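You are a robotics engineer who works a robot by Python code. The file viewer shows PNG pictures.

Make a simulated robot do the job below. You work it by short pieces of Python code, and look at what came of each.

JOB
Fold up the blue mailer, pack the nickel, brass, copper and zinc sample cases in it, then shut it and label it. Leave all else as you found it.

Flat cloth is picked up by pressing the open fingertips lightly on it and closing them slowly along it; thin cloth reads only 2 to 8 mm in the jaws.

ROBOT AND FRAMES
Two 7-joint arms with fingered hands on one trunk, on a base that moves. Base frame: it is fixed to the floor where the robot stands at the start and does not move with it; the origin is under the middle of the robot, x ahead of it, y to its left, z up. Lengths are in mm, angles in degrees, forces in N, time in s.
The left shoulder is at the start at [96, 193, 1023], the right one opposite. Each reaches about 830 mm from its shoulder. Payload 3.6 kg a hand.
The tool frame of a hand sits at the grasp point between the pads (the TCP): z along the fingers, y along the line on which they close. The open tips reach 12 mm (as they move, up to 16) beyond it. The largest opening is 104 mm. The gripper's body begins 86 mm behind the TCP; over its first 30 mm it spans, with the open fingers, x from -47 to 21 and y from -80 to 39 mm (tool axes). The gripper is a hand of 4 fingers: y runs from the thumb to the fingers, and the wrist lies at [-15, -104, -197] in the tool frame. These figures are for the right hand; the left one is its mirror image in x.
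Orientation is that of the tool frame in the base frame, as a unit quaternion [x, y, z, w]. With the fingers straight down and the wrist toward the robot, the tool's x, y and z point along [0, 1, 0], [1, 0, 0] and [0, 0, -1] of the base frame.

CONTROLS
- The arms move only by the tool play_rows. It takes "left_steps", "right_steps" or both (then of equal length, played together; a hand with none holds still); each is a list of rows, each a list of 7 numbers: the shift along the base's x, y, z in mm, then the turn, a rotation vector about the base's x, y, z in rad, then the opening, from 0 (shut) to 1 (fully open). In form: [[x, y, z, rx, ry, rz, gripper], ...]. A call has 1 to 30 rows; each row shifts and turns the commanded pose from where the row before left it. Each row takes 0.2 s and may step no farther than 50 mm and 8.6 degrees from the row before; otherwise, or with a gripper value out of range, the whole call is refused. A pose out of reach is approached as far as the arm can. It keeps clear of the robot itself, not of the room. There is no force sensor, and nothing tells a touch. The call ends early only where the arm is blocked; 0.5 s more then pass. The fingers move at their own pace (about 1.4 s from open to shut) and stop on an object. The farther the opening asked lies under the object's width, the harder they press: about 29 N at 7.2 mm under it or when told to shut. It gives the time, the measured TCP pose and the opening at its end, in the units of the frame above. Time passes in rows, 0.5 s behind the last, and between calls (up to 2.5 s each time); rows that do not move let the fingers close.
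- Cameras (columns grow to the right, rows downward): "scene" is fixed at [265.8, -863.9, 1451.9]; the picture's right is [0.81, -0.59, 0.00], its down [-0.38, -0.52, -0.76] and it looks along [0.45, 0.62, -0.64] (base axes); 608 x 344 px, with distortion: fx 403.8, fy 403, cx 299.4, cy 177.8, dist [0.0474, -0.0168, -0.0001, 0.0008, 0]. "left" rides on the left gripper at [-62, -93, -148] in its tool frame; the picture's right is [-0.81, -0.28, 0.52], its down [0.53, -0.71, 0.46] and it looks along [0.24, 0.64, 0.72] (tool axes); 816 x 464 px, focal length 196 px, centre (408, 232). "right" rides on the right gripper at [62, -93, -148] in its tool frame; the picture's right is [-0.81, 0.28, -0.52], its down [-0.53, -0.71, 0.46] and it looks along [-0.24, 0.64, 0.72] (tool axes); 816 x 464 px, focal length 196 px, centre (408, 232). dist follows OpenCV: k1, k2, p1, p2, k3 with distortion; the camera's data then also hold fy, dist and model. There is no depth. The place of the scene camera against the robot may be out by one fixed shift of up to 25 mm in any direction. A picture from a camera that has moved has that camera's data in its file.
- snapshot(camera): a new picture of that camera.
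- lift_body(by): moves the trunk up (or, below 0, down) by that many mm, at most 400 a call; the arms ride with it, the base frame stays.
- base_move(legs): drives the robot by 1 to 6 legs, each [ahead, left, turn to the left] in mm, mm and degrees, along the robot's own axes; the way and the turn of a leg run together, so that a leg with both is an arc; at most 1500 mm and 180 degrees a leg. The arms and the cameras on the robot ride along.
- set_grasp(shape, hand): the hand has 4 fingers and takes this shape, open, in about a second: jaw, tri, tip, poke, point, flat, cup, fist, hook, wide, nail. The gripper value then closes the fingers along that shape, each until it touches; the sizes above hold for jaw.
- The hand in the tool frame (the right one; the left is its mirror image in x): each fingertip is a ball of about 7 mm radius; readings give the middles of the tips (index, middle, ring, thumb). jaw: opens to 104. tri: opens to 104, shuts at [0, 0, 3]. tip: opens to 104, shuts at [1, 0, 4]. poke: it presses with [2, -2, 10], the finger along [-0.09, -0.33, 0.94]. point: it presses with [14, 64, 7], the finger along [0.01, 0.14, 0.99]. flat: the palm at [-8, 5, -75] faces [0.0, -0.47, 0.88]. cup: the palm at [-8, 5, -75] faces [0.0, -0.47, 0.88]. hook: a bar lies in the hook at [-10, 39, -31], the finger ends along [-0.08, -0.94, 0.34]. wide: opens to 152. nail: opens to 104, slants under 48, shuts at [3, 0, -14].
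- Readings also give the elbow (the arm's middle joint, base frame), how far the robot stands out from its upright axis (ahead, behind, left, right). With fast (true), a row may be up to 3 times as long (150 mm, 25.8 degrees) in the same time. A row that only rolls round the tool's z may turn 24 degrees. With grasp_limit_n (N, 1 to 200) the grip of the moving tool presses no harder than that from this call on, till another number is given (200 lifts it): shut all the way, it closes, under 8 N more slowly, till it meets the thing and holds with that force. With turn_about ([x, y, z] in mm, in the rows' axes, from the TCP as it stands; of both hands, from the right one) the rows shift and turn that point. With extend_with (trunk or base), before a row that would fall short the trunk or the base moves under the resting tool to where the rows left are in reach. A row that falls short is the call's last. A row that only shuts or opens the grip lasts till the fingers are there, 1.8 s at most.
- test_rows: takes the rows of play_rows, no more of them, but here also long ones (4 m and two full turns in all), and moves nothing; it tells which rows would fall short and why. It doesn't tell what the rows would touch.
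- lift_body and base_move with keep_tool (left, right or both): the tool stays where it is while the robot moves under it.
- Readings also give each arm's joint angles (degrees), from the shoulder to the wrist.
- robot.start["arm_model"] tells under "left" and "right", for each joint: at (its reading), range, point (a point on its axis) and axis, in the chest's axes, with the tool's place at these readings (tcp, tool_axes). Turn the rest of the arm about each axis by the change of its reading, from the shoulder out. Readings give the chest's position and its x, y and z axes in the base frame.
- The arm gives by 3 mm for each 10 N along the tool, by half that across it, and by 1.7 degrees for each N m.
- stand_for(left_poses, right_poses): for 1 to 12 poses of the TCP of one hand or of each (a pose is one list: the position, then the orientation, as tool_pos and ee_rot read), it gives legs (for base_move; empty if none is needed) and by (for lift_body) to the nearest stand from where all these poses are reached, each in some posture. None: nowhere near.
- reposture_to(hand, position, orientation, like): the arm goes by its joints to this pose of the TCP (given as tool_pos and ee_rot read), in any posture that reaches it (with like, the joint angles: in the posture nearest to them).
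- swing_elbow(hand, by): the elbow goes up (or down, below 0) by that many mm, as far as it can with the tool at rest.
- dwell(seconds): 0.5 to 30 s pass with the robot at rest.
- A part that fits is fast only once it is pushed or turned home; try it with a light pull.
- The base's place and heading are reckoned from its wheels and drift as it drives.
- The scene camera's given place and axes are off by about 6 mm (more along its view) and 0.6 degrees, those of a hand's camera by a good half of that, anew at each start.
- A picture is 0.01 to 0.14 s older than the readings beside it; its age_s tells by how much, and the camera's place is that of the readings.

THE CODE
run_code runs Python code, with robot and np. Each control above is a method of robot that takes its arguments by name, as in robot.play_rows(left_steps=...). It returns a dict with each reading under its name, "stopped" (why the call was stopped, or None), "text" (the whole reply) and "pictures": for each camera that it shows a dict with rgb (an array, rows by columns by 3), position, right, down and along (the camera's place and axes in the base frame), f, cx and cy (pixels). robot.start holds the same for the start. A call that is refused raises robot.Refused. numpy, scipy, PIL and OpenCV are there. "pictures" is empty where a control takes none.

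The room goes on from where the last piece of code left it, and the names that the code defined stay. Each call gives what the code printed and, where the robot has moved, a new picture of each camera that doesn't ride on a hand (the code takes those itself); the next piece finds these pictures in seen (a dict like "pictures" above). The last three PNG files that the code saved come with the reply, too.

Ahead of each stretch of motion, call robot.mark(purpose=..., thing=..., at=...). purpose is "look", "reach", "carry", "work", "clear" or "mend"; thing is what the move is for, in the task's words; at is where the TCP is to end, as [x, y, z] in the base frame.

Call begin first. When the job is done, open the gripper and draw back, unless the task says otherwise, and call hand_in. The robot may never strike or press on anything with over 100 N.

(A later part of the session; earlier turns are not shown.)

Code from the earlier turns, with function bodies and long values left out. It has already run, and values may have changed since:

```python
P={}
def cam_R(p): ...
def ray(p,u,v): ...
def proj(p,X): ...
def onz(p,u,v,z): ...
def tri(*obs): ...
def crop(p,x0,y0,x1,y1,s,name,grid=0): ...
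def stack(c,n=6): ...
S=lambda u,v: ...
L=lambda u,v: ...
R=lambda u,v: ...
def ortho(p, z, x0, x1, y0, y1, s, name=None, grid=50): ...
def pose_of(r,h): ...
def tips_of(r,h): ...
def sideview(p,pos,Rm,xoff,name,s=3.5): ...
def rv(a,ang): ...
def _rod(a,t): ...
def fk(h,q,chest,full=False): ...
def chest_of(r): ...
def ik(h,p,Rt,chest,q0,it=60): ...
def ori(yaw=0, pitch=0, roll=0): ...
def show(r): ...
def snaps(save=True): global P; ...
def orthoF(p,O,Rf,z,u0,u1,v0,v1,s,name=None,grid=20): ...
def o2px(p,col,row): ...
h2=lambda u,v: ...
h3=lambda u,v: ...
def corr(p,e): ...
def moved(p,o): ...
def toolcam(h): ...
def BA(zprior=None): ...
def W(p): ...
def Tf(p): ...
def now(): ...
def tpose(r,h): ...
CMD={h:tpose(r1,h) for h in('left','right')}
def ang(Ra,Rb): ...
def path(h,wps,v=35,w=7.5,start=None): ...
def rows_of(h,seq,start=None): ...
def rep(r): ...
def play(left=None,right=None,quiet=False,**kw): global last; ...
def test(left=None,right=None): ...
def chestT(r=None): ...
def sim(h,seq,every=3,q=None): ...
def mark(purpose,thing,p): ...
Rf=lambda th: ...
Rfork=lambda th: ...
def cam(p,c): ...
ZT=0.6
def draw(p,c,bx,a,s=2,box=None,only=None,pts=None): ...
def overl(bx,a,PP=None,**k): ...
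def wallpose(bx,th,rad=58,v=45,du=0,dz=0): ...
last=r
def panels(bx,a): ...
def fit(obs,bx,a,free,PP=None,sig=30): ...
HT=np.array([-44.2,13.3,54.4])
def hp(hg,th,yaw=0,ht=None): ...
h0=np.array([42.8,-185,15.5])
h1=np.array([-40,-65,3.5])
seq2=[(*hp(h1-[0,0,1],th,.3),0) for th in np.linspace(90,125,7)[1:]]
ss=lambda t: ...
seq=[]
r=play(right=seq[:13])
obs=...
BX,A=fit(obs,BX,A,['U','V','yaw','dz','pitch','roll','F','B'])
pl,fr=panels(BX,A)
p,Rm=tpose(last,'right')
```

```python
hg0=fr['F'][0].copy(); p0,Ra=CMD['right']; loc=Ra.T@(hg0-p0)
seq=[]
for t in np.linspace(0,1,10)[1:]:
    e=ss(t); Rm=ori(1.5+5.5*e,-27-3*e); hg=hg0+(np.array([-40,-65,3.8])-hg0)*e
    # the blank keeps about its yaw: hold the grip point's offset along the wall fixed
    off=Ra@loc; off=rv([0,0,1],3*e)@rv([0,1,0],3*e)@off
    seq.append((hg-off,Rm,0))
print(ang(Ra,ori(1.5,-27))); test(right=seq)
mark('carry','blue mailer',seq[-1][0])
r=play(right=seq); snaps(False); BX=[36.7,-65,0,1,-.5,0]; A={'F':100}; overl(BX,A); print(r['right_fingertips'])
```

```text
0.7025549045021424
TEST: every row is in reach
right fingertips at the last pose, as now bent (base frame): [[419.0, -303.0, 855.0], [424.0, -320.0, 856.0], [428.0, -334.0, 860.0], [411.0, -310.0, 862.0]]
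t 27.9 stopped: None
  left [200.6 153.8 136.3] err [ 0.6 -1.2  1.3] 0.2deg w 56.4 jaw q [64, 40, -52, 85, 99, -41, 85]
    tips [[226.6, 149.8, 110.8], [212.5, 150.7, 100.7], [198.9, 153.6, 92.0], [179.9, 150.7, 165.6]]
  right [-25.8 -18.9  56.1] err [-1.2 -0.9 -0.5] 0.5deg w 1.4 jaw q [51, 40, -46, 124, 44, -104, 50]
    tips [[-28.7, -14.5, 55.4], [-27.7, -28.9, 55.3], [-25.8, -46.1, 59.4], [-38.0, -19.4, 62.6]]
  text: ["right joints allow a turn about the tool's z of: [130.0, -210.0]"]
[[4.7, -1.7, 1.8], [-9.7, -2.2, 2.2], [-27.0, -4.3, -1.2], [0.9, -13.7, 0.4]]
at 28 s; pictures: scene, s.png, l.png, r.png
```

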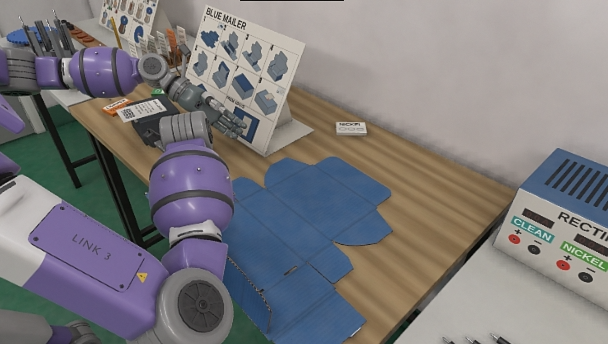

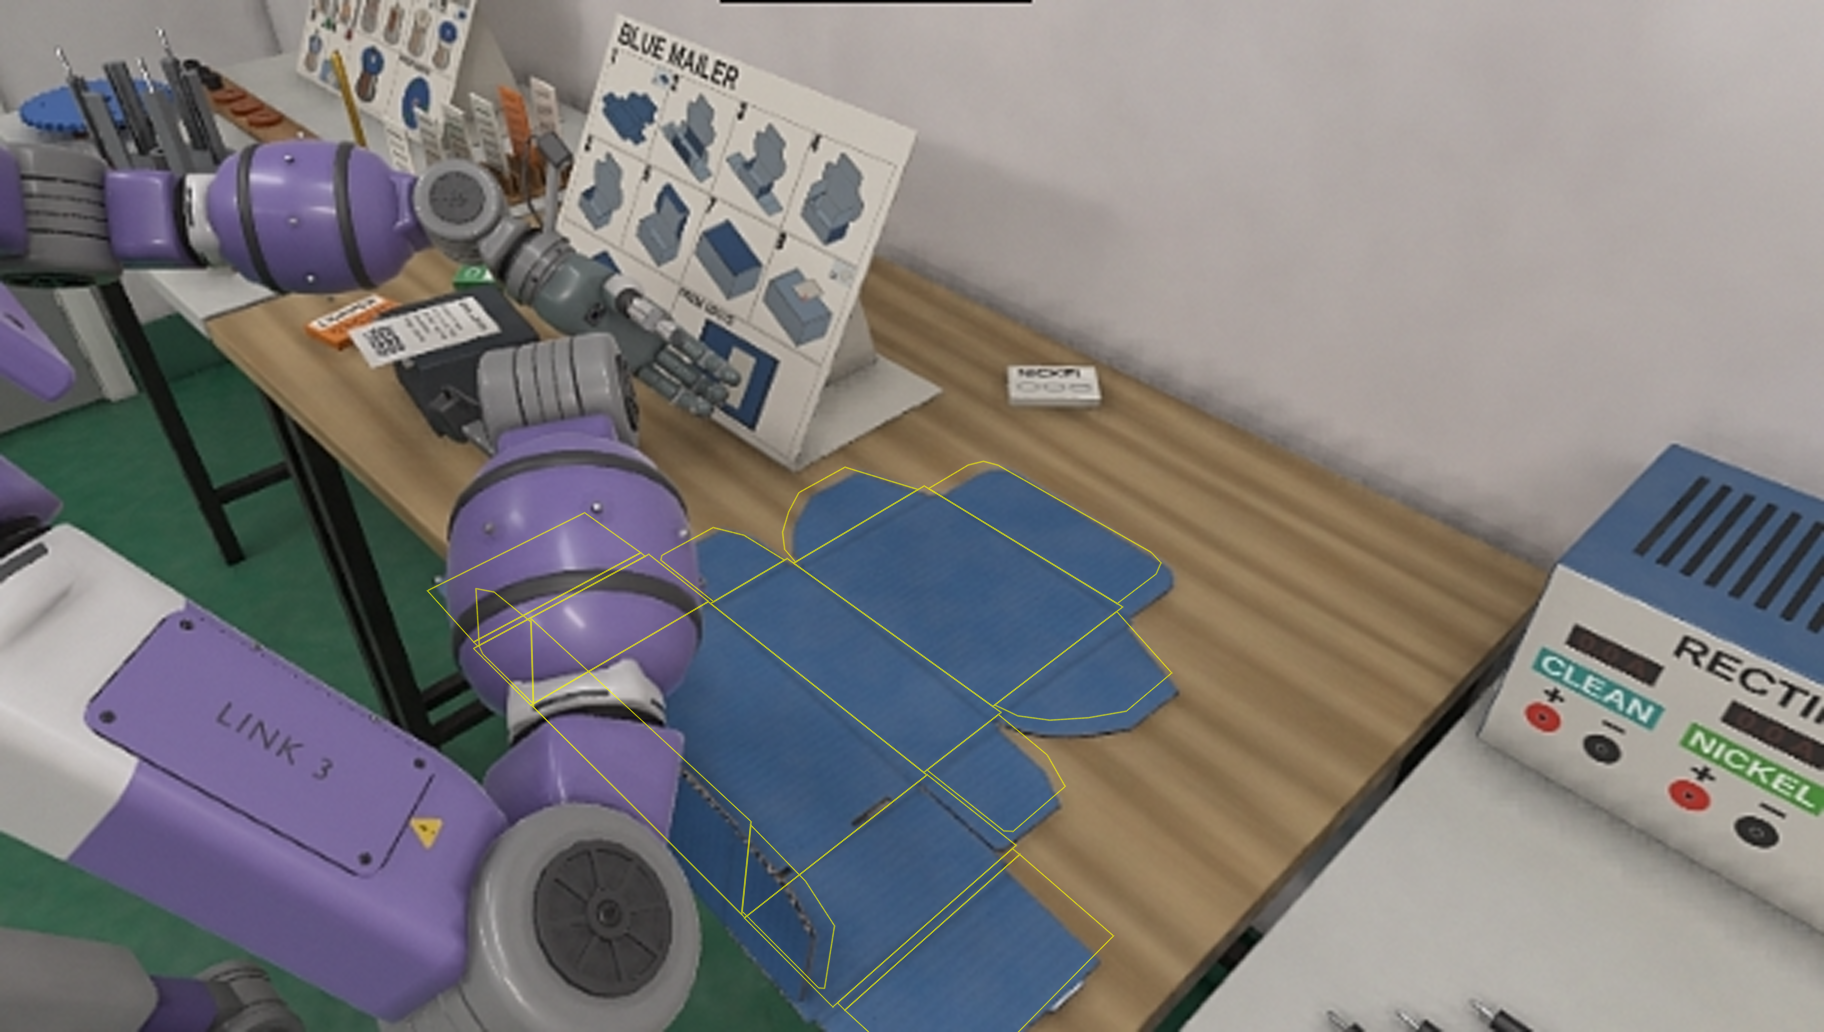

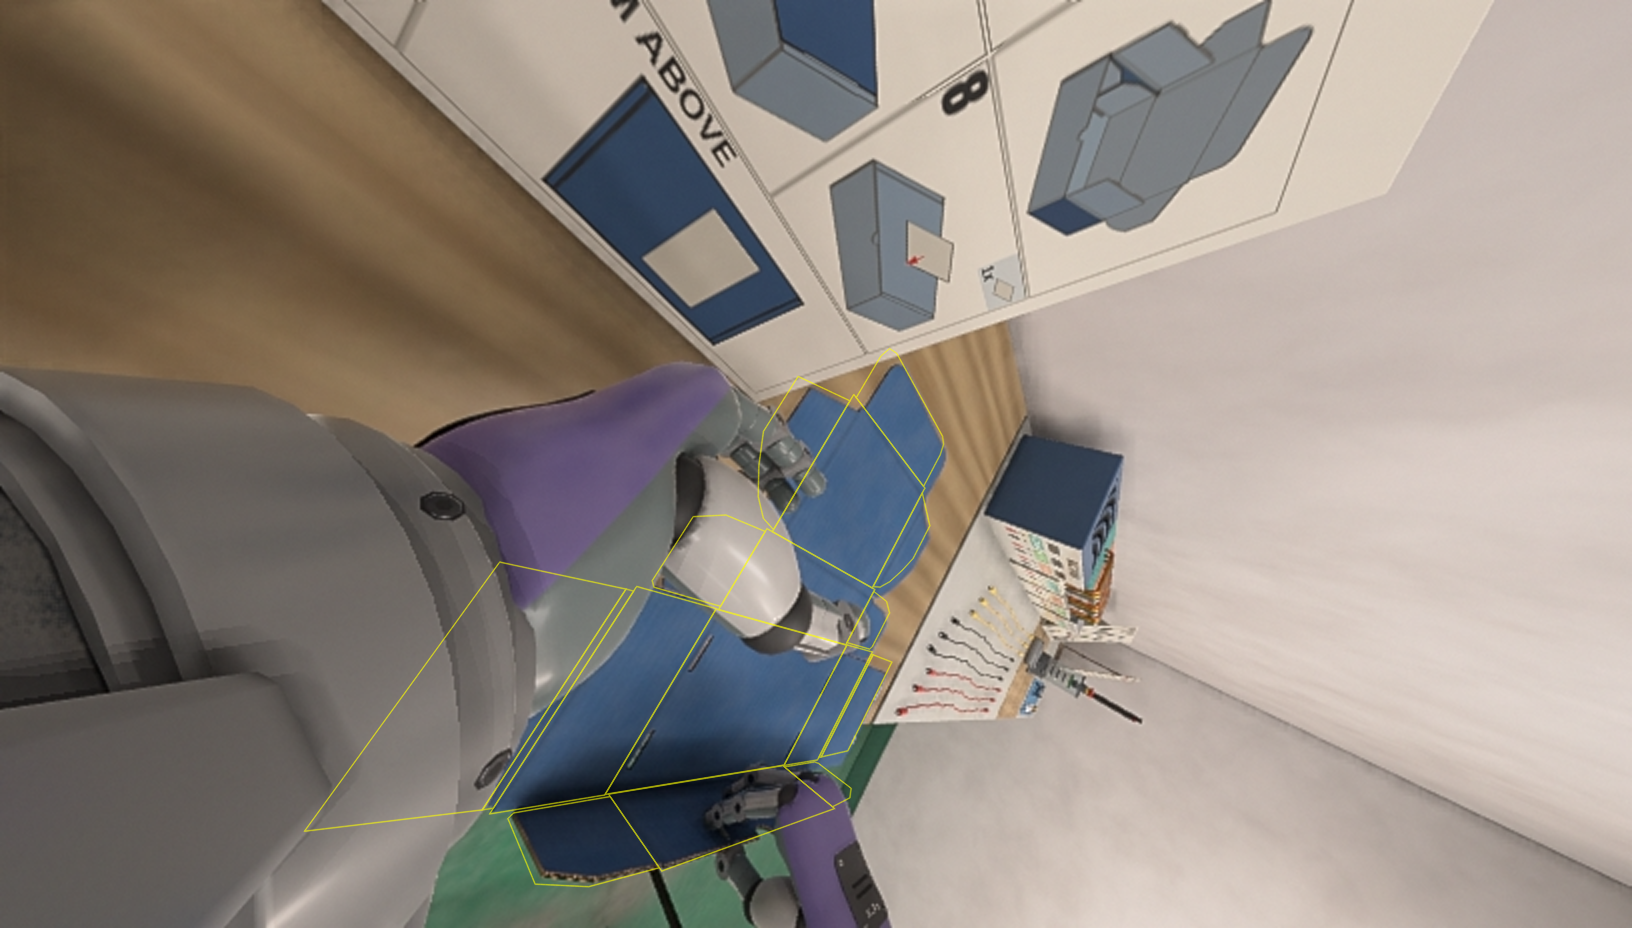

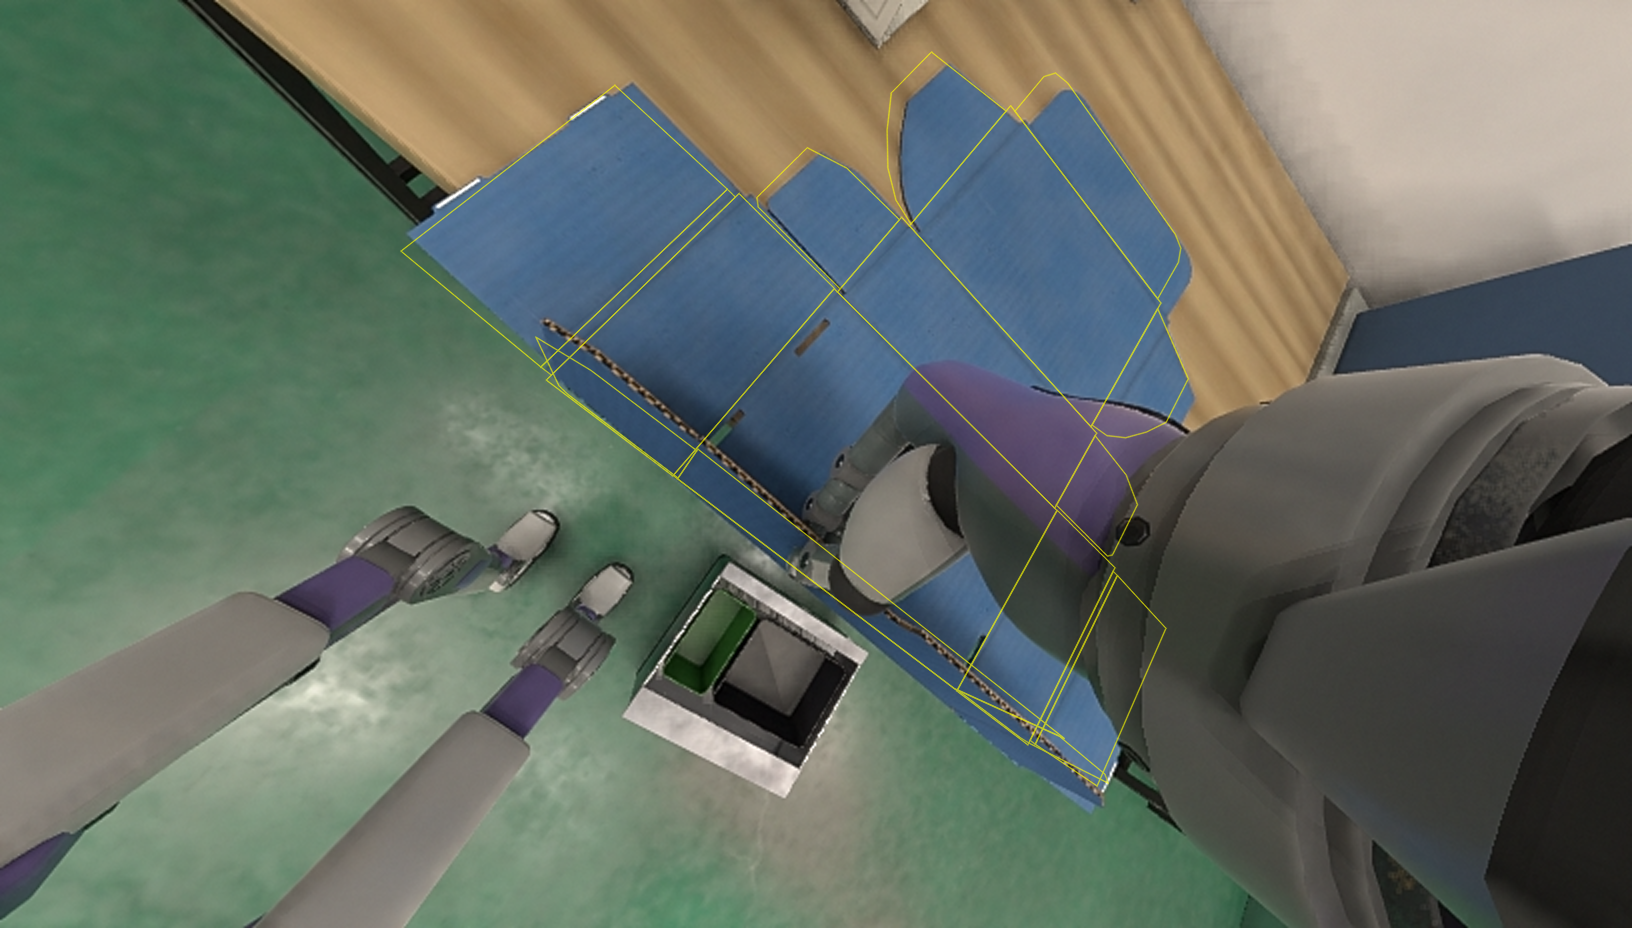

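```python
obs=[('scene','iR',2,(1100,962)),('scene','eBR',3,(1060,803)),('scene','wL',5,(858,471)),('scene','wR',5,(1179,692)),('scene','eFR',3,(816,935)),('scene','B',0,(922,785)),
('left','eFL',3,(542,874)),('right','iL',1,(407,232)),('right','iL',2,(633,83)),('right','eBL',3,(817,154)),('right','wL',5,(946,66)),('right','eFL',3,(544,321)),('right','eFR',3,(1102,799))]
BX,A=fit(obs,BX,A,['U','V','yaw','dz','pitch','roll','F','B'])
pl,fr=panels(BX,A); p,Rm=tpose(last,'right'); print('hinge',fr['F'][0],'in tool',Rm.T@(fr['F'][0]-p))
c=cam(P['right'],'right'); print('edge',onz(c,*h2(330,95),ZT),onz(c,*h2(440,188),ZT)); c=cam(P['scene'],'scene'); print(onz(c,*h3(340,445),ZT),onz(c,*h3(440,540),ZT))
```

```text
fit [32.5, -66.4, -2.6, 1.7, -1.7, 0.2] {'F': 101.4, 'B': 1.2} res [0.7, 0.7, 0.3, 0.9, 0.8, 1.2, 0.7, 0.6, 0.5, 1.2, 0.2, 0.7, 0.6]
hinge [-44.08143468 -62.96411618   5.44351556] in tool [-41.35861443   5.13672571  55.68644099]
edge [  2.34755179 276.12250961   0.6       ] [  1.4752233  223.06031308   0.6       ]
[  6.7490578  444.07716953   0.6       ] [  4.39520974 262.43775553   0.6       ]
at 28 s; pictures: none, as the robot has not moved
```

```python
hg0=fr['F'][0].copy(); p0,Ra=CMD['right']; loc=Ra.T@(hg0-p0)
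seq=[]
for t in np.linspace(0,1,8)[1:]:
    al=np.radians(-4.9+32.9*t); hg=np.array([2-46*np.cos(al),hg0[1],1.5-46*np.sin(al)]); Rm=rv([0,1,0],-8*t)@Ra
    seq.append((hg-Rm@loc,Rm,0))
test(right=seq)
mark('work','blue mailer',seq[-1][0])
r=play(right=seq); snaps(False); BXt=[29,-66.4,-2.6,14.4,28,0]; A={'F':123}; overl(BXt,A); print(r['right_fingertips'])
```

```text
TEST: every row is in reach
right fingertips at the last pose, as now bent (base frame): [[417.0, -304.0, 832.0], [421.0, -318.0, 832.0], [426.0, -334.0, 837.0], [408.0, -310.0, 837.0]]
t 29.6 stopped: None
  left [200.2 153.7 136.4] err [ 0.2 -1.3  1.4] 0.2deg w 56.4 jaw q [64, 40, -52, 85, 99, -41, 85]
    tips [[226.2, 149.7, 110.9], [212.1, 150.7, 100.8], [198.5, 153.5, 92.1], [179.5, 150.6, 165.7]]
  right [-26.9 -19.6  34.2] err [-0.4 -1.5  1. ] 0.4deg w 1.2 jaw q [46, 43, -48, 128, 34, -96, 51]
    tips [[-31.0, -15.7, 33.8], [-28.6, -30.7, 34.4], [-27.3, -46.8, 37.3], [-39.7, -20.1, 39.0]]
  text: ["right joints allow a turn about the tool's z of: [100.0, -230.0]"]
[[4.3, -3.3, 1.7], [-10.8, -2.8, 1.1], [-27.0, -4.3, -1.2], [0.9, -13.7, 0.4]]
at 30 s; pictures: scene, s.png, l.png, r.png
```

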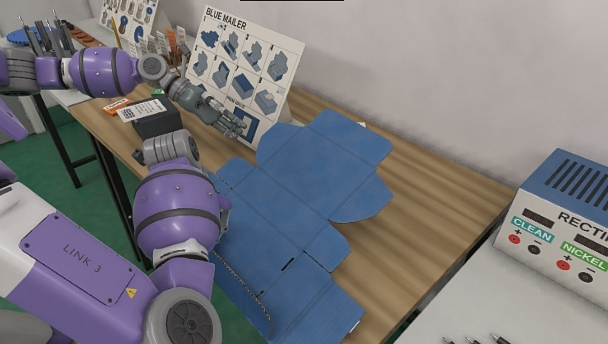

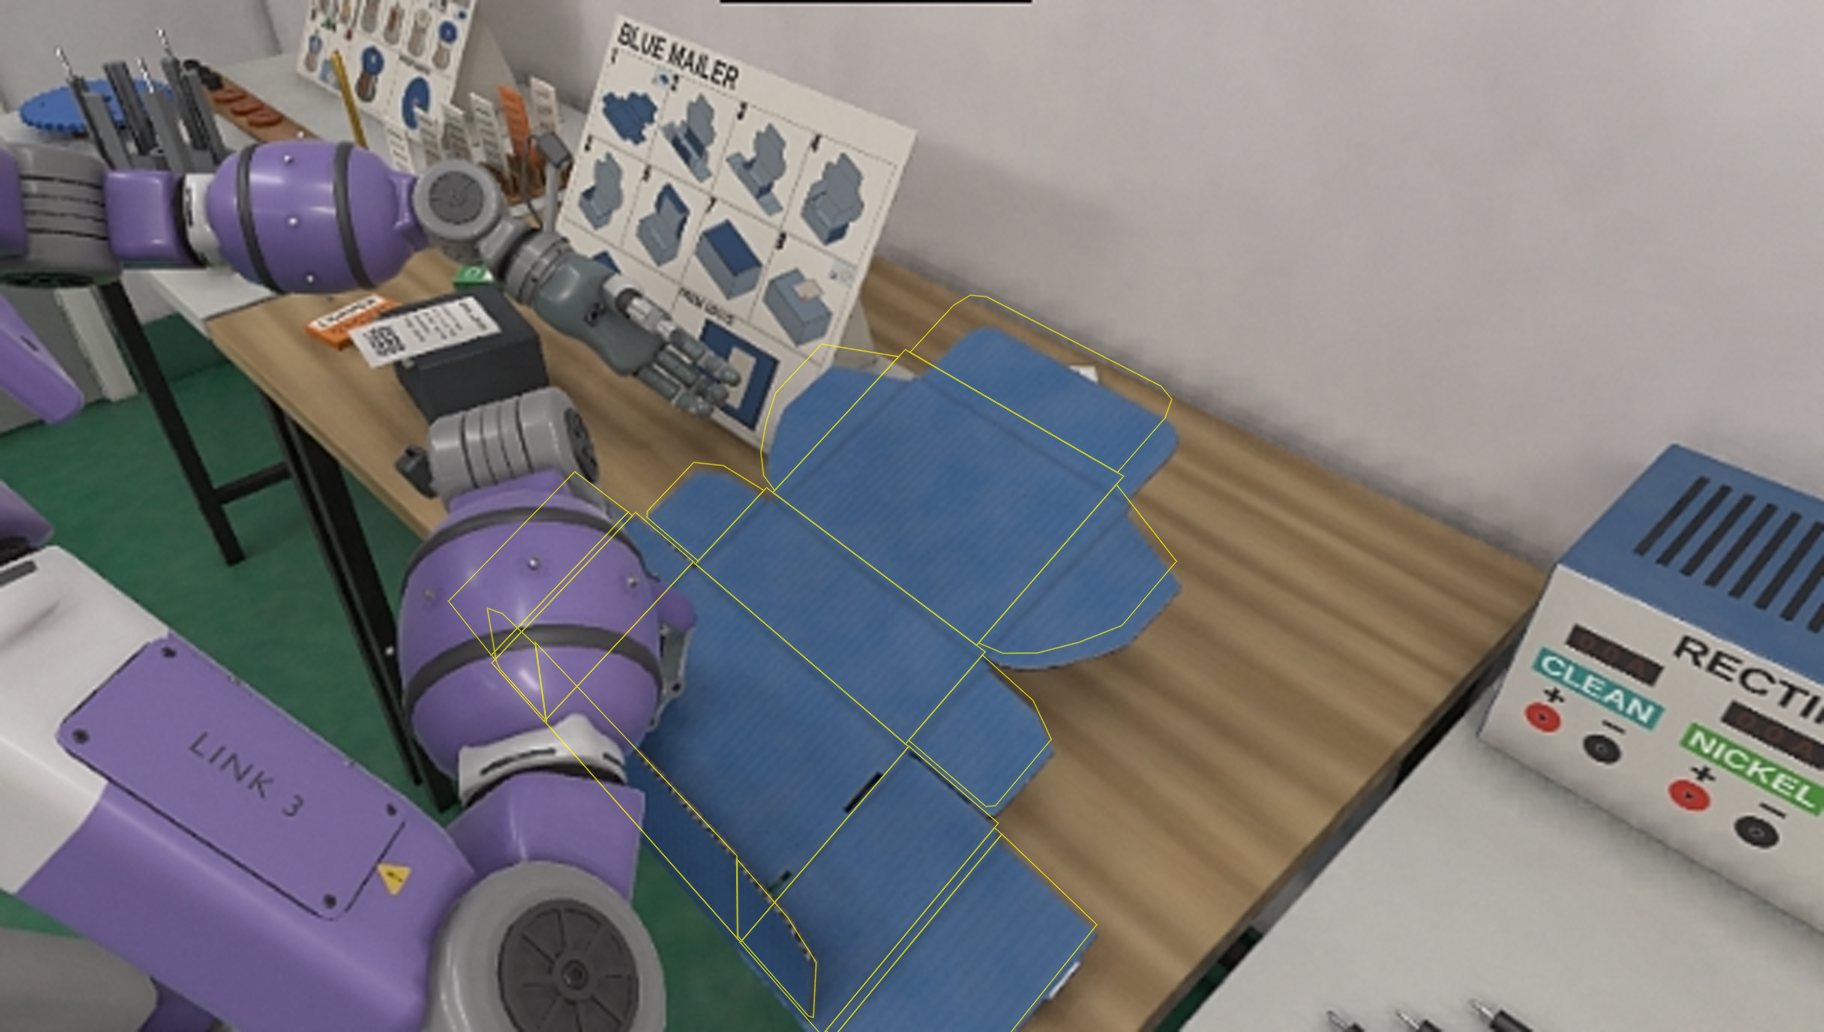

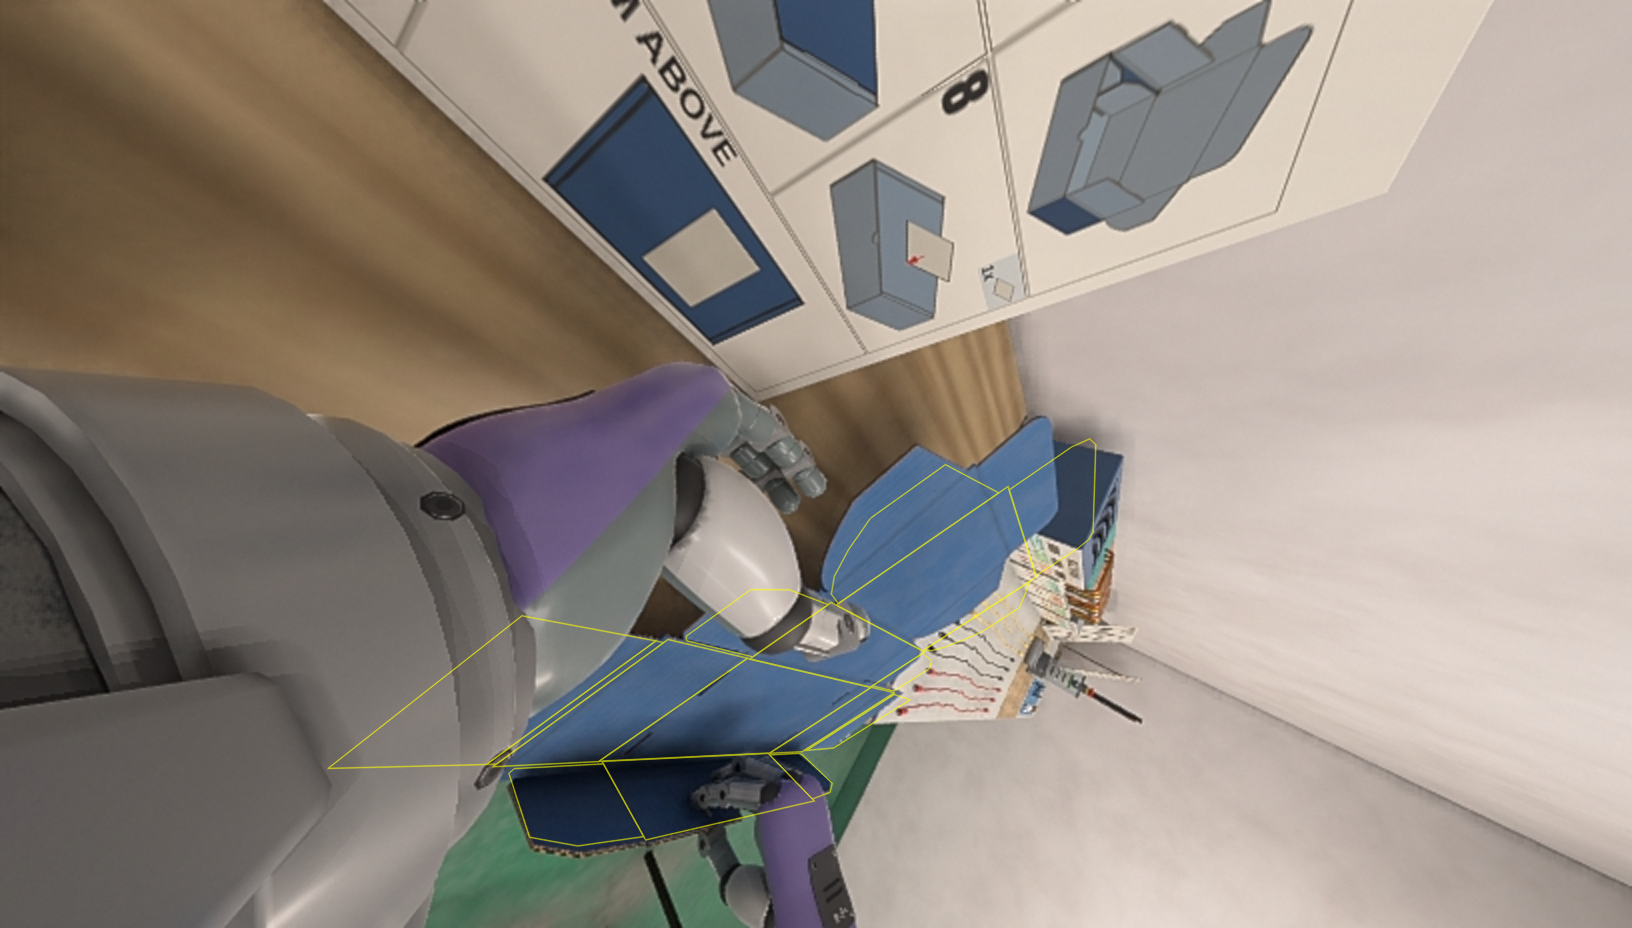

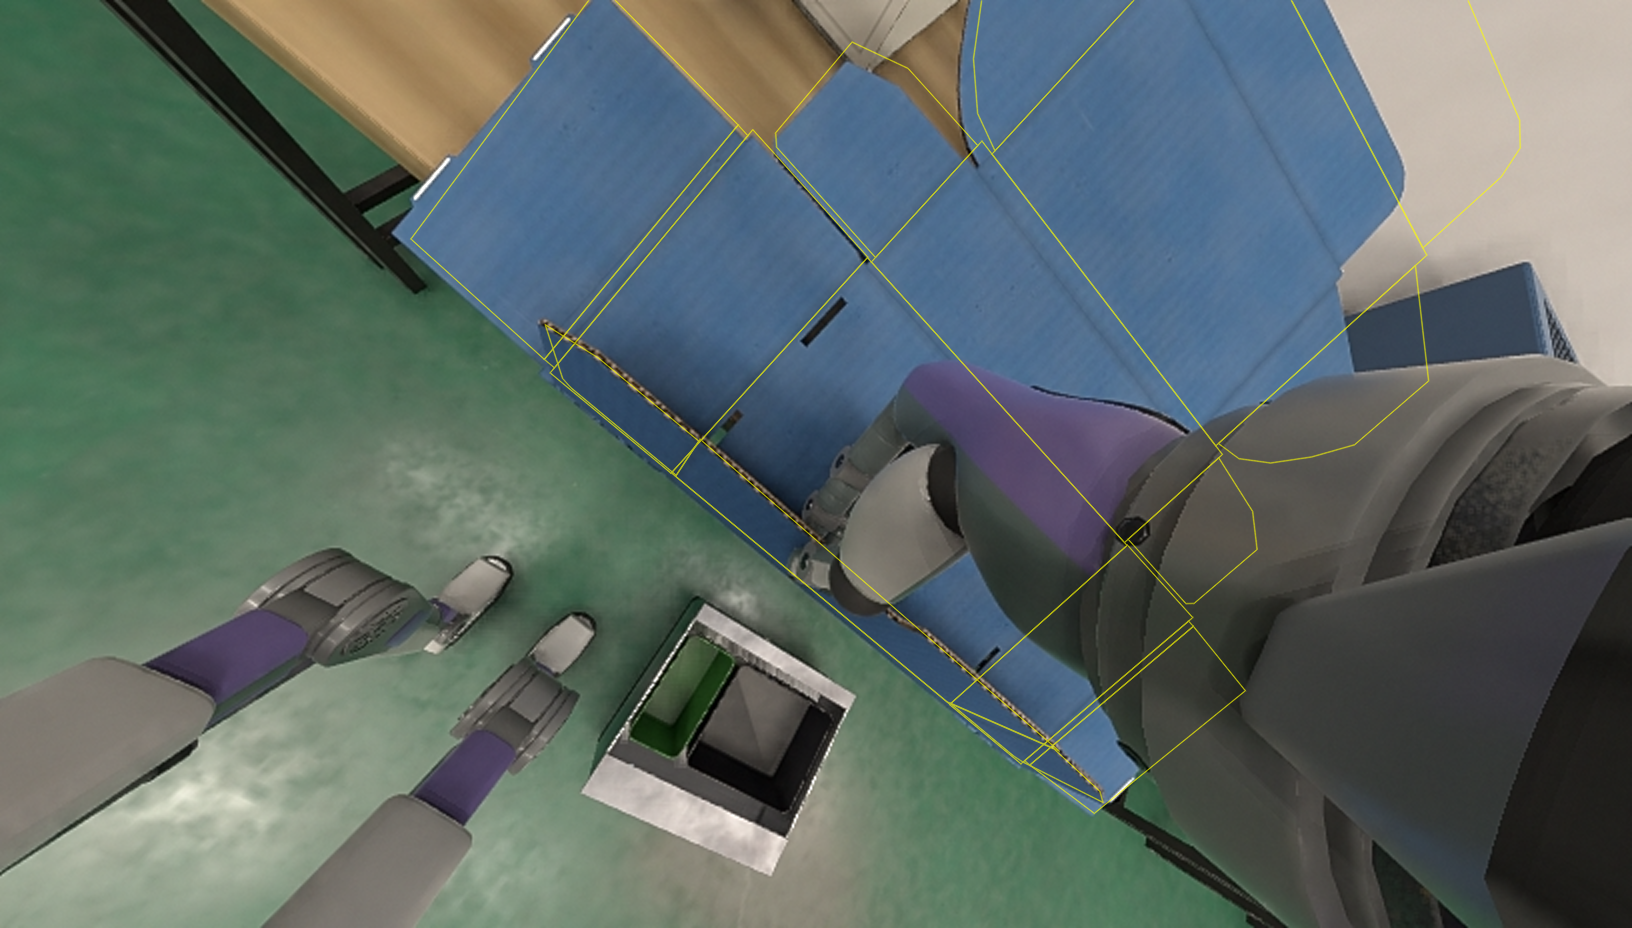

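```python
obs=[('scene','iR',2,(1098,932)),('scene','eBR',3,(1054,752)),('scene','wL',5,(831,366)),('scene','wR',5,(1182,587)),('scene','eFR',3,(817,966)),('scene','B',0,(907,751)),('scene','eBL',3,(698,474)),
('left','eFL',3,(533,848)),('left','wL',5,(917,446)),('right','iL',1,(391,233)),('right','eBL',3,(849,63)),('right','eFL',3,(541,321)),('right','eFR',3,(1102,795)),('right','B',1,(869,262)),('right','lid',3,(1343,270)),('right','lid',1,(978,167))]
BXt,A=fit(obs,BXt,A,['U','V','yaw','dz','pitch','roll','F','B','lid'])
pl,fr=panels(BXt,A); print(pl['wL'].round(),pl['eBL'].round(),pl['iL'].round())
Ol,Rl=fr['lid']; print(Ol,Rl.round(2))
```

```text
fit [28.2, -66.6, -2.7, 13.2, 25.1, 1.3] {'F': 123.1, 'B': -4.9, 'lid': 2.2} res [0.2, 0.5, 0.9, 0.3, 1.5, 0.5, 1.6, 0.4, 2.1, 0.0, 2.0, 0.3, 1.1, 1.5, 2.0, 1.7]
[[175.  34.  77.]
 [180.  51.  79.]
 [192.  69.  84.]
 [212.  85.  92.]
 [235.  98. 102.]
 [285.  96. 122.]
 [304.  28. 129.]] [[105.  45.  51.]
 [107. 112.  52.]
 [111. 117.  53.]
 [159. 114.  71.]
 [170.  89.  75.]
 [171.  42.  75.]] [[-31. 138. -12.]
 [-25. 212.  -9.]
 [102. 206.  50.]
 [102. 131.  50.]]
[169.61590823 -73.03299299  73.61994125] [[ 0.92  0.04 -0.38]
 [-0.04  1.   -0.01]
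 [ 0.38  0.02  0.92]]
at 30 s; pictures: none, as the robot has not moved
```

```python
def forkR(Rl):
    y=-Rl[:,2]; z=-Rl[:,1]; return np.array([np.cross(y,z),y,z]).T
gp=Ol+Rl@[60,113,0]; gR=forkR(Rl); print(gp,ang(gR,Rfork(22.4)))
sL=path('left',[(Ol+Rl@[60,200,2],gR,.5,3),(gp,gR,.4,4)])
test(left=sL)
mark('reach','blue mailer lid',gp)
r=play(left=sL,quiet=True)
r=play(left=[(gp,gR,0)],grasp_limit_n=8); snaps(False); overl(BXt,A); print(r['left_fingertips'])
```

```text
[229.21249755  37.35195801  98.76768737] 2.422126775691885
TEST: every row is in reach
left fingertips at the last pose, as now bent (base frame): [[685.0, -215.0, 868.0], [669.0, -216.0, 862.0], [654.0, -215.0, 856.0], [653.0, -219.0, 933.0]]
t 33.9 stopped: None
  left [226.7  35.5  98.2] err [-2.5 -1.8 -0.6] 0.2deg w 2.4 jaw q [74, 19, -60, 63, 96, -46, 93]
    tips [[234.7, 32.9, 95.6], [217.2, 31.9, 89.6], [203.0, 36.2, 83.0], [222.2, 33.4, 107.0]]
  right [-26.5 -18.5  34.4] err [-0.  -0.5  1.2] 0.3deg w 0.4 jaw q [46, 43, -48, 128, 34, -96, 51]
    tips [[-30.7, -14.7, 34.0], [-28.6, -30.3, 33.6], [-26.9, -45.7, 37.5], [-39.4, -19.1, 39.2]]
  text: ["left joints allow a turn about the tool's z of: [90.0, -30.0]"]
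[[-6.5, 5.4, 2.4], [11.9, 4.3, 4.1], [27.7, 5.0, 0.4], [0.7, -9.9, 2.1]]
at 34 s; pictures: scene, s.png, l.png, r.png
```

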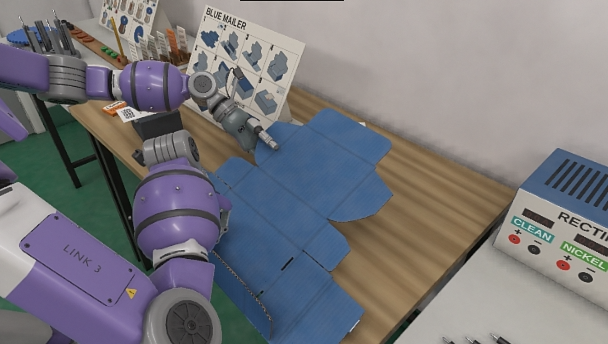

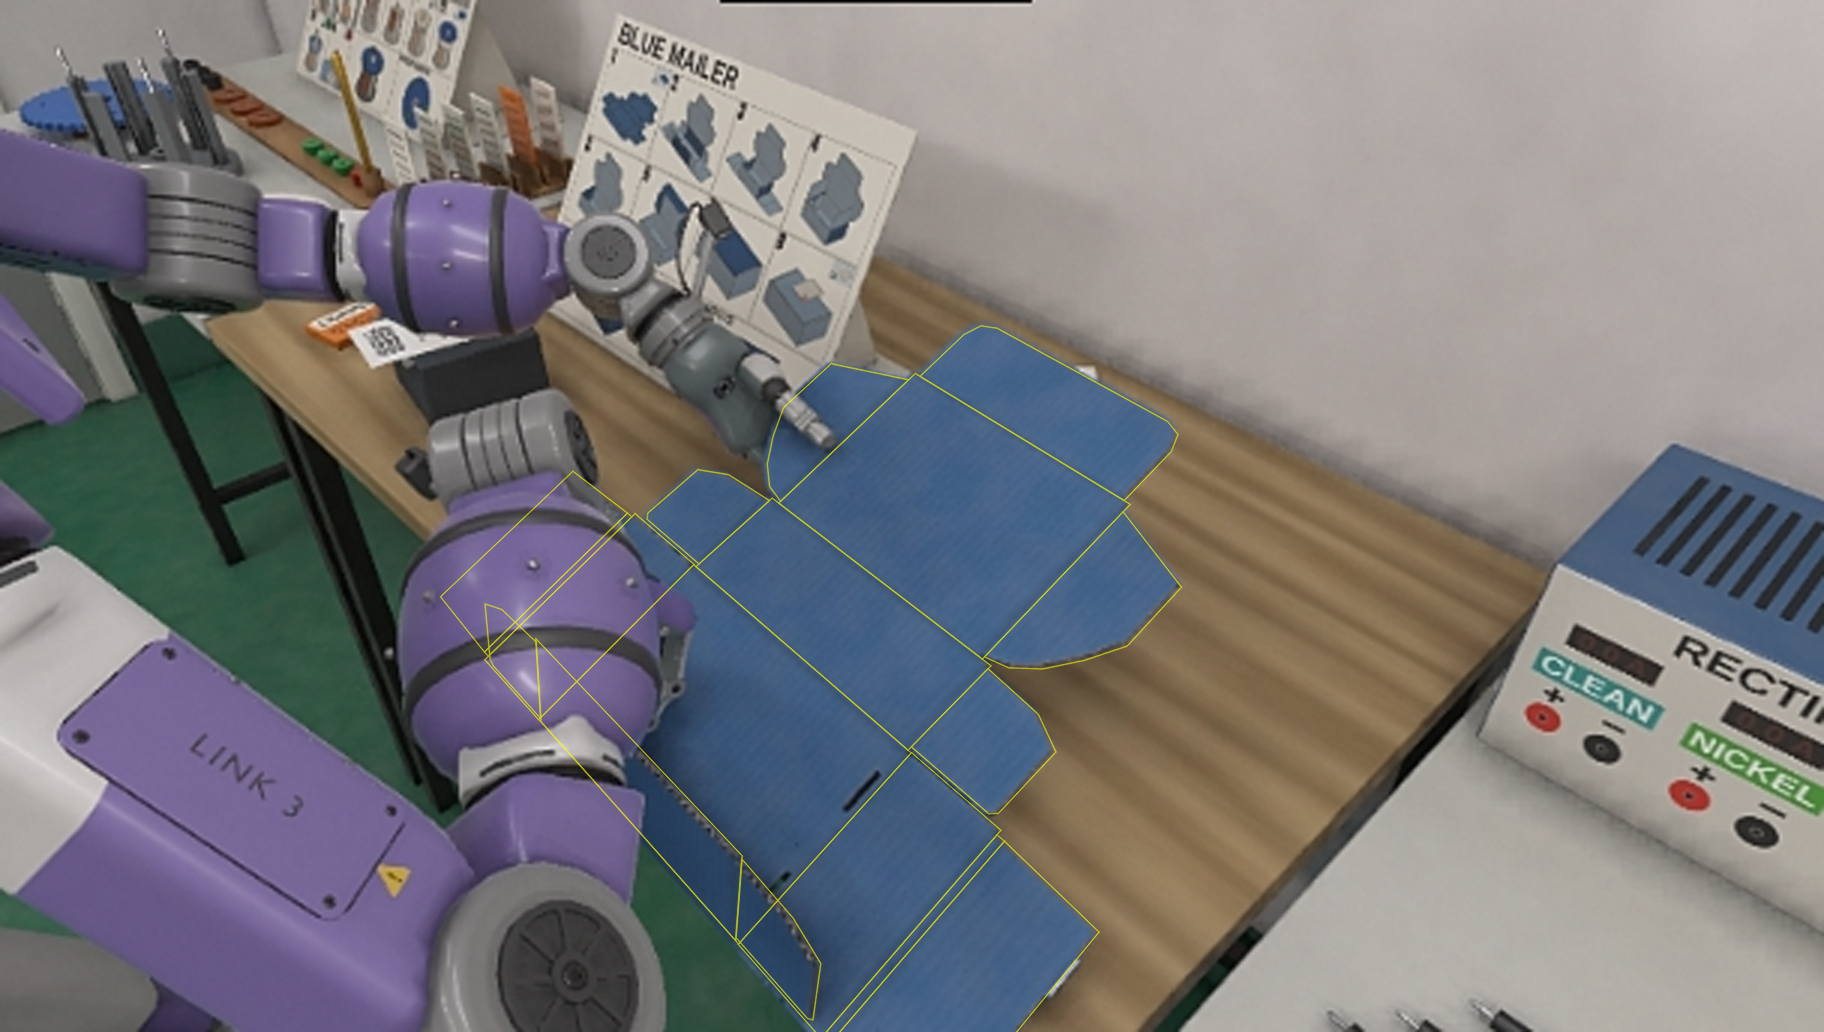

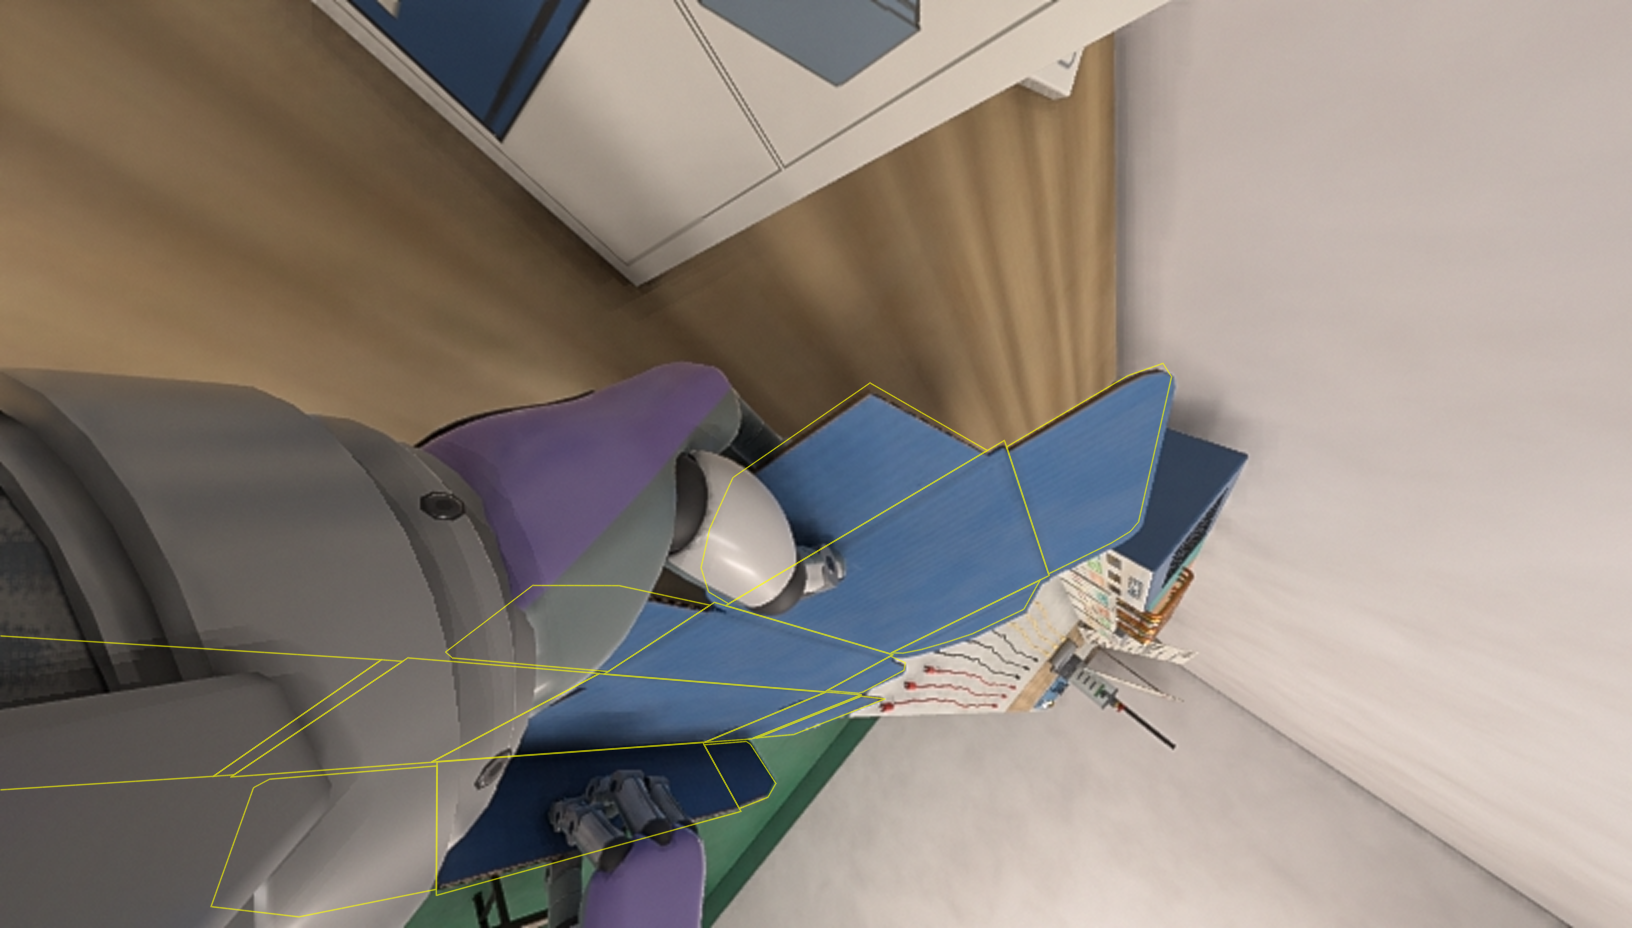

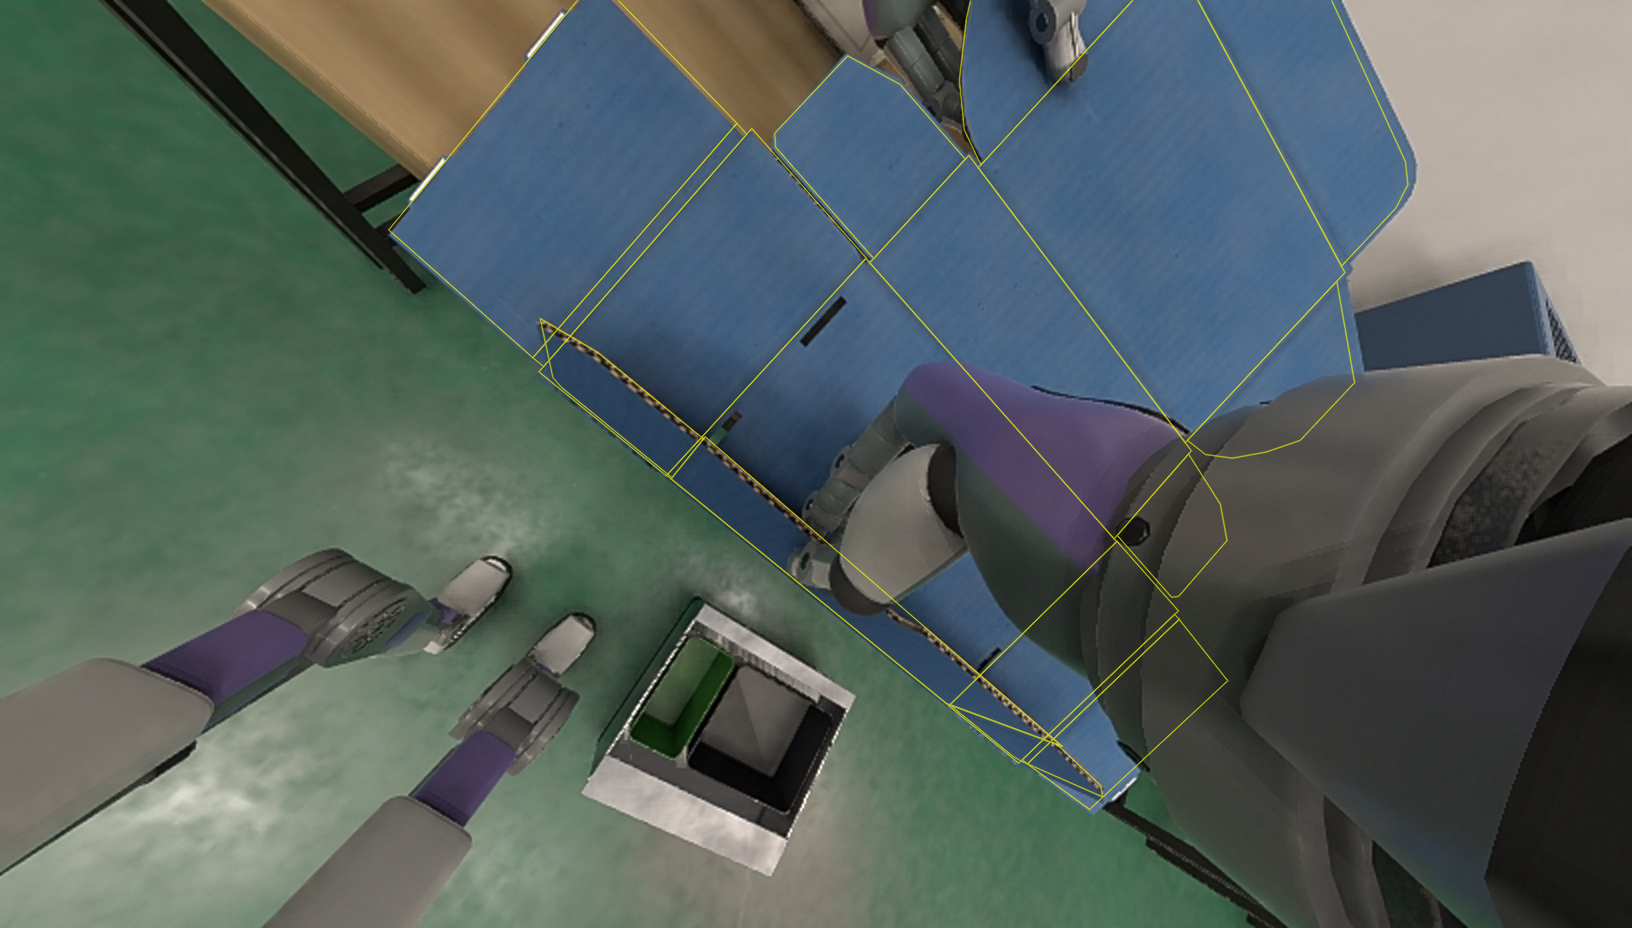

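```python
p0,Ra=CMD['right']
sR=path('right',[(p0+[-3,0,4],Ra,.3,2),(p0+[0,-2,50],ori(4,-14),.45,3),([50,-36,75],ori(-2.6,0),.6,3)])
test(right=sR)
mark('reach','blue mailer floor panel',sR[-1][0])
r=play(right=sR); snaps(False); A['F']=100; overl(BXt,A)
```

```text
TEST: every row is in reach
right fingertips at the last pose, as now bent (base frame): [[496.0, -309.0, 873.0], [498.0, -325.0, 873.0], [498.0, -341.0, 877.0], [485.0, -314.0, 874.0]]
t 36.0 stopped: None
  left [227.2  36.4  97.1] err [-2.1 -1.  -1.7] 0.2deg w 1.6 jaw q [74, 19, -60, 62, 96, -46, 92]
    tips [[235.1, 33.7, 94.5], [217.6, 32.8, 88.5], [202.5, 37.6, 84.2], [223.4, 33.8, 105.0]]
  right [ 52.2 -37.6  74.8] err [ 2.2 -1.6 -0.2] 0.4deg w 66.3 jaw q [45, 46, -46, 131, 17, -88, 59]
    tips [[90.1, -33.0, 70.2], [90.3, -50.5, 70.1], [90.0, -67.3, 74.0], [6.6, -35.6, 71.6]]
  text: ["right joints allow a turn about the tool's z of: [30.0, -240.0]"]
at 36 s; pictures: scene, s.png, l.png, r.png
```

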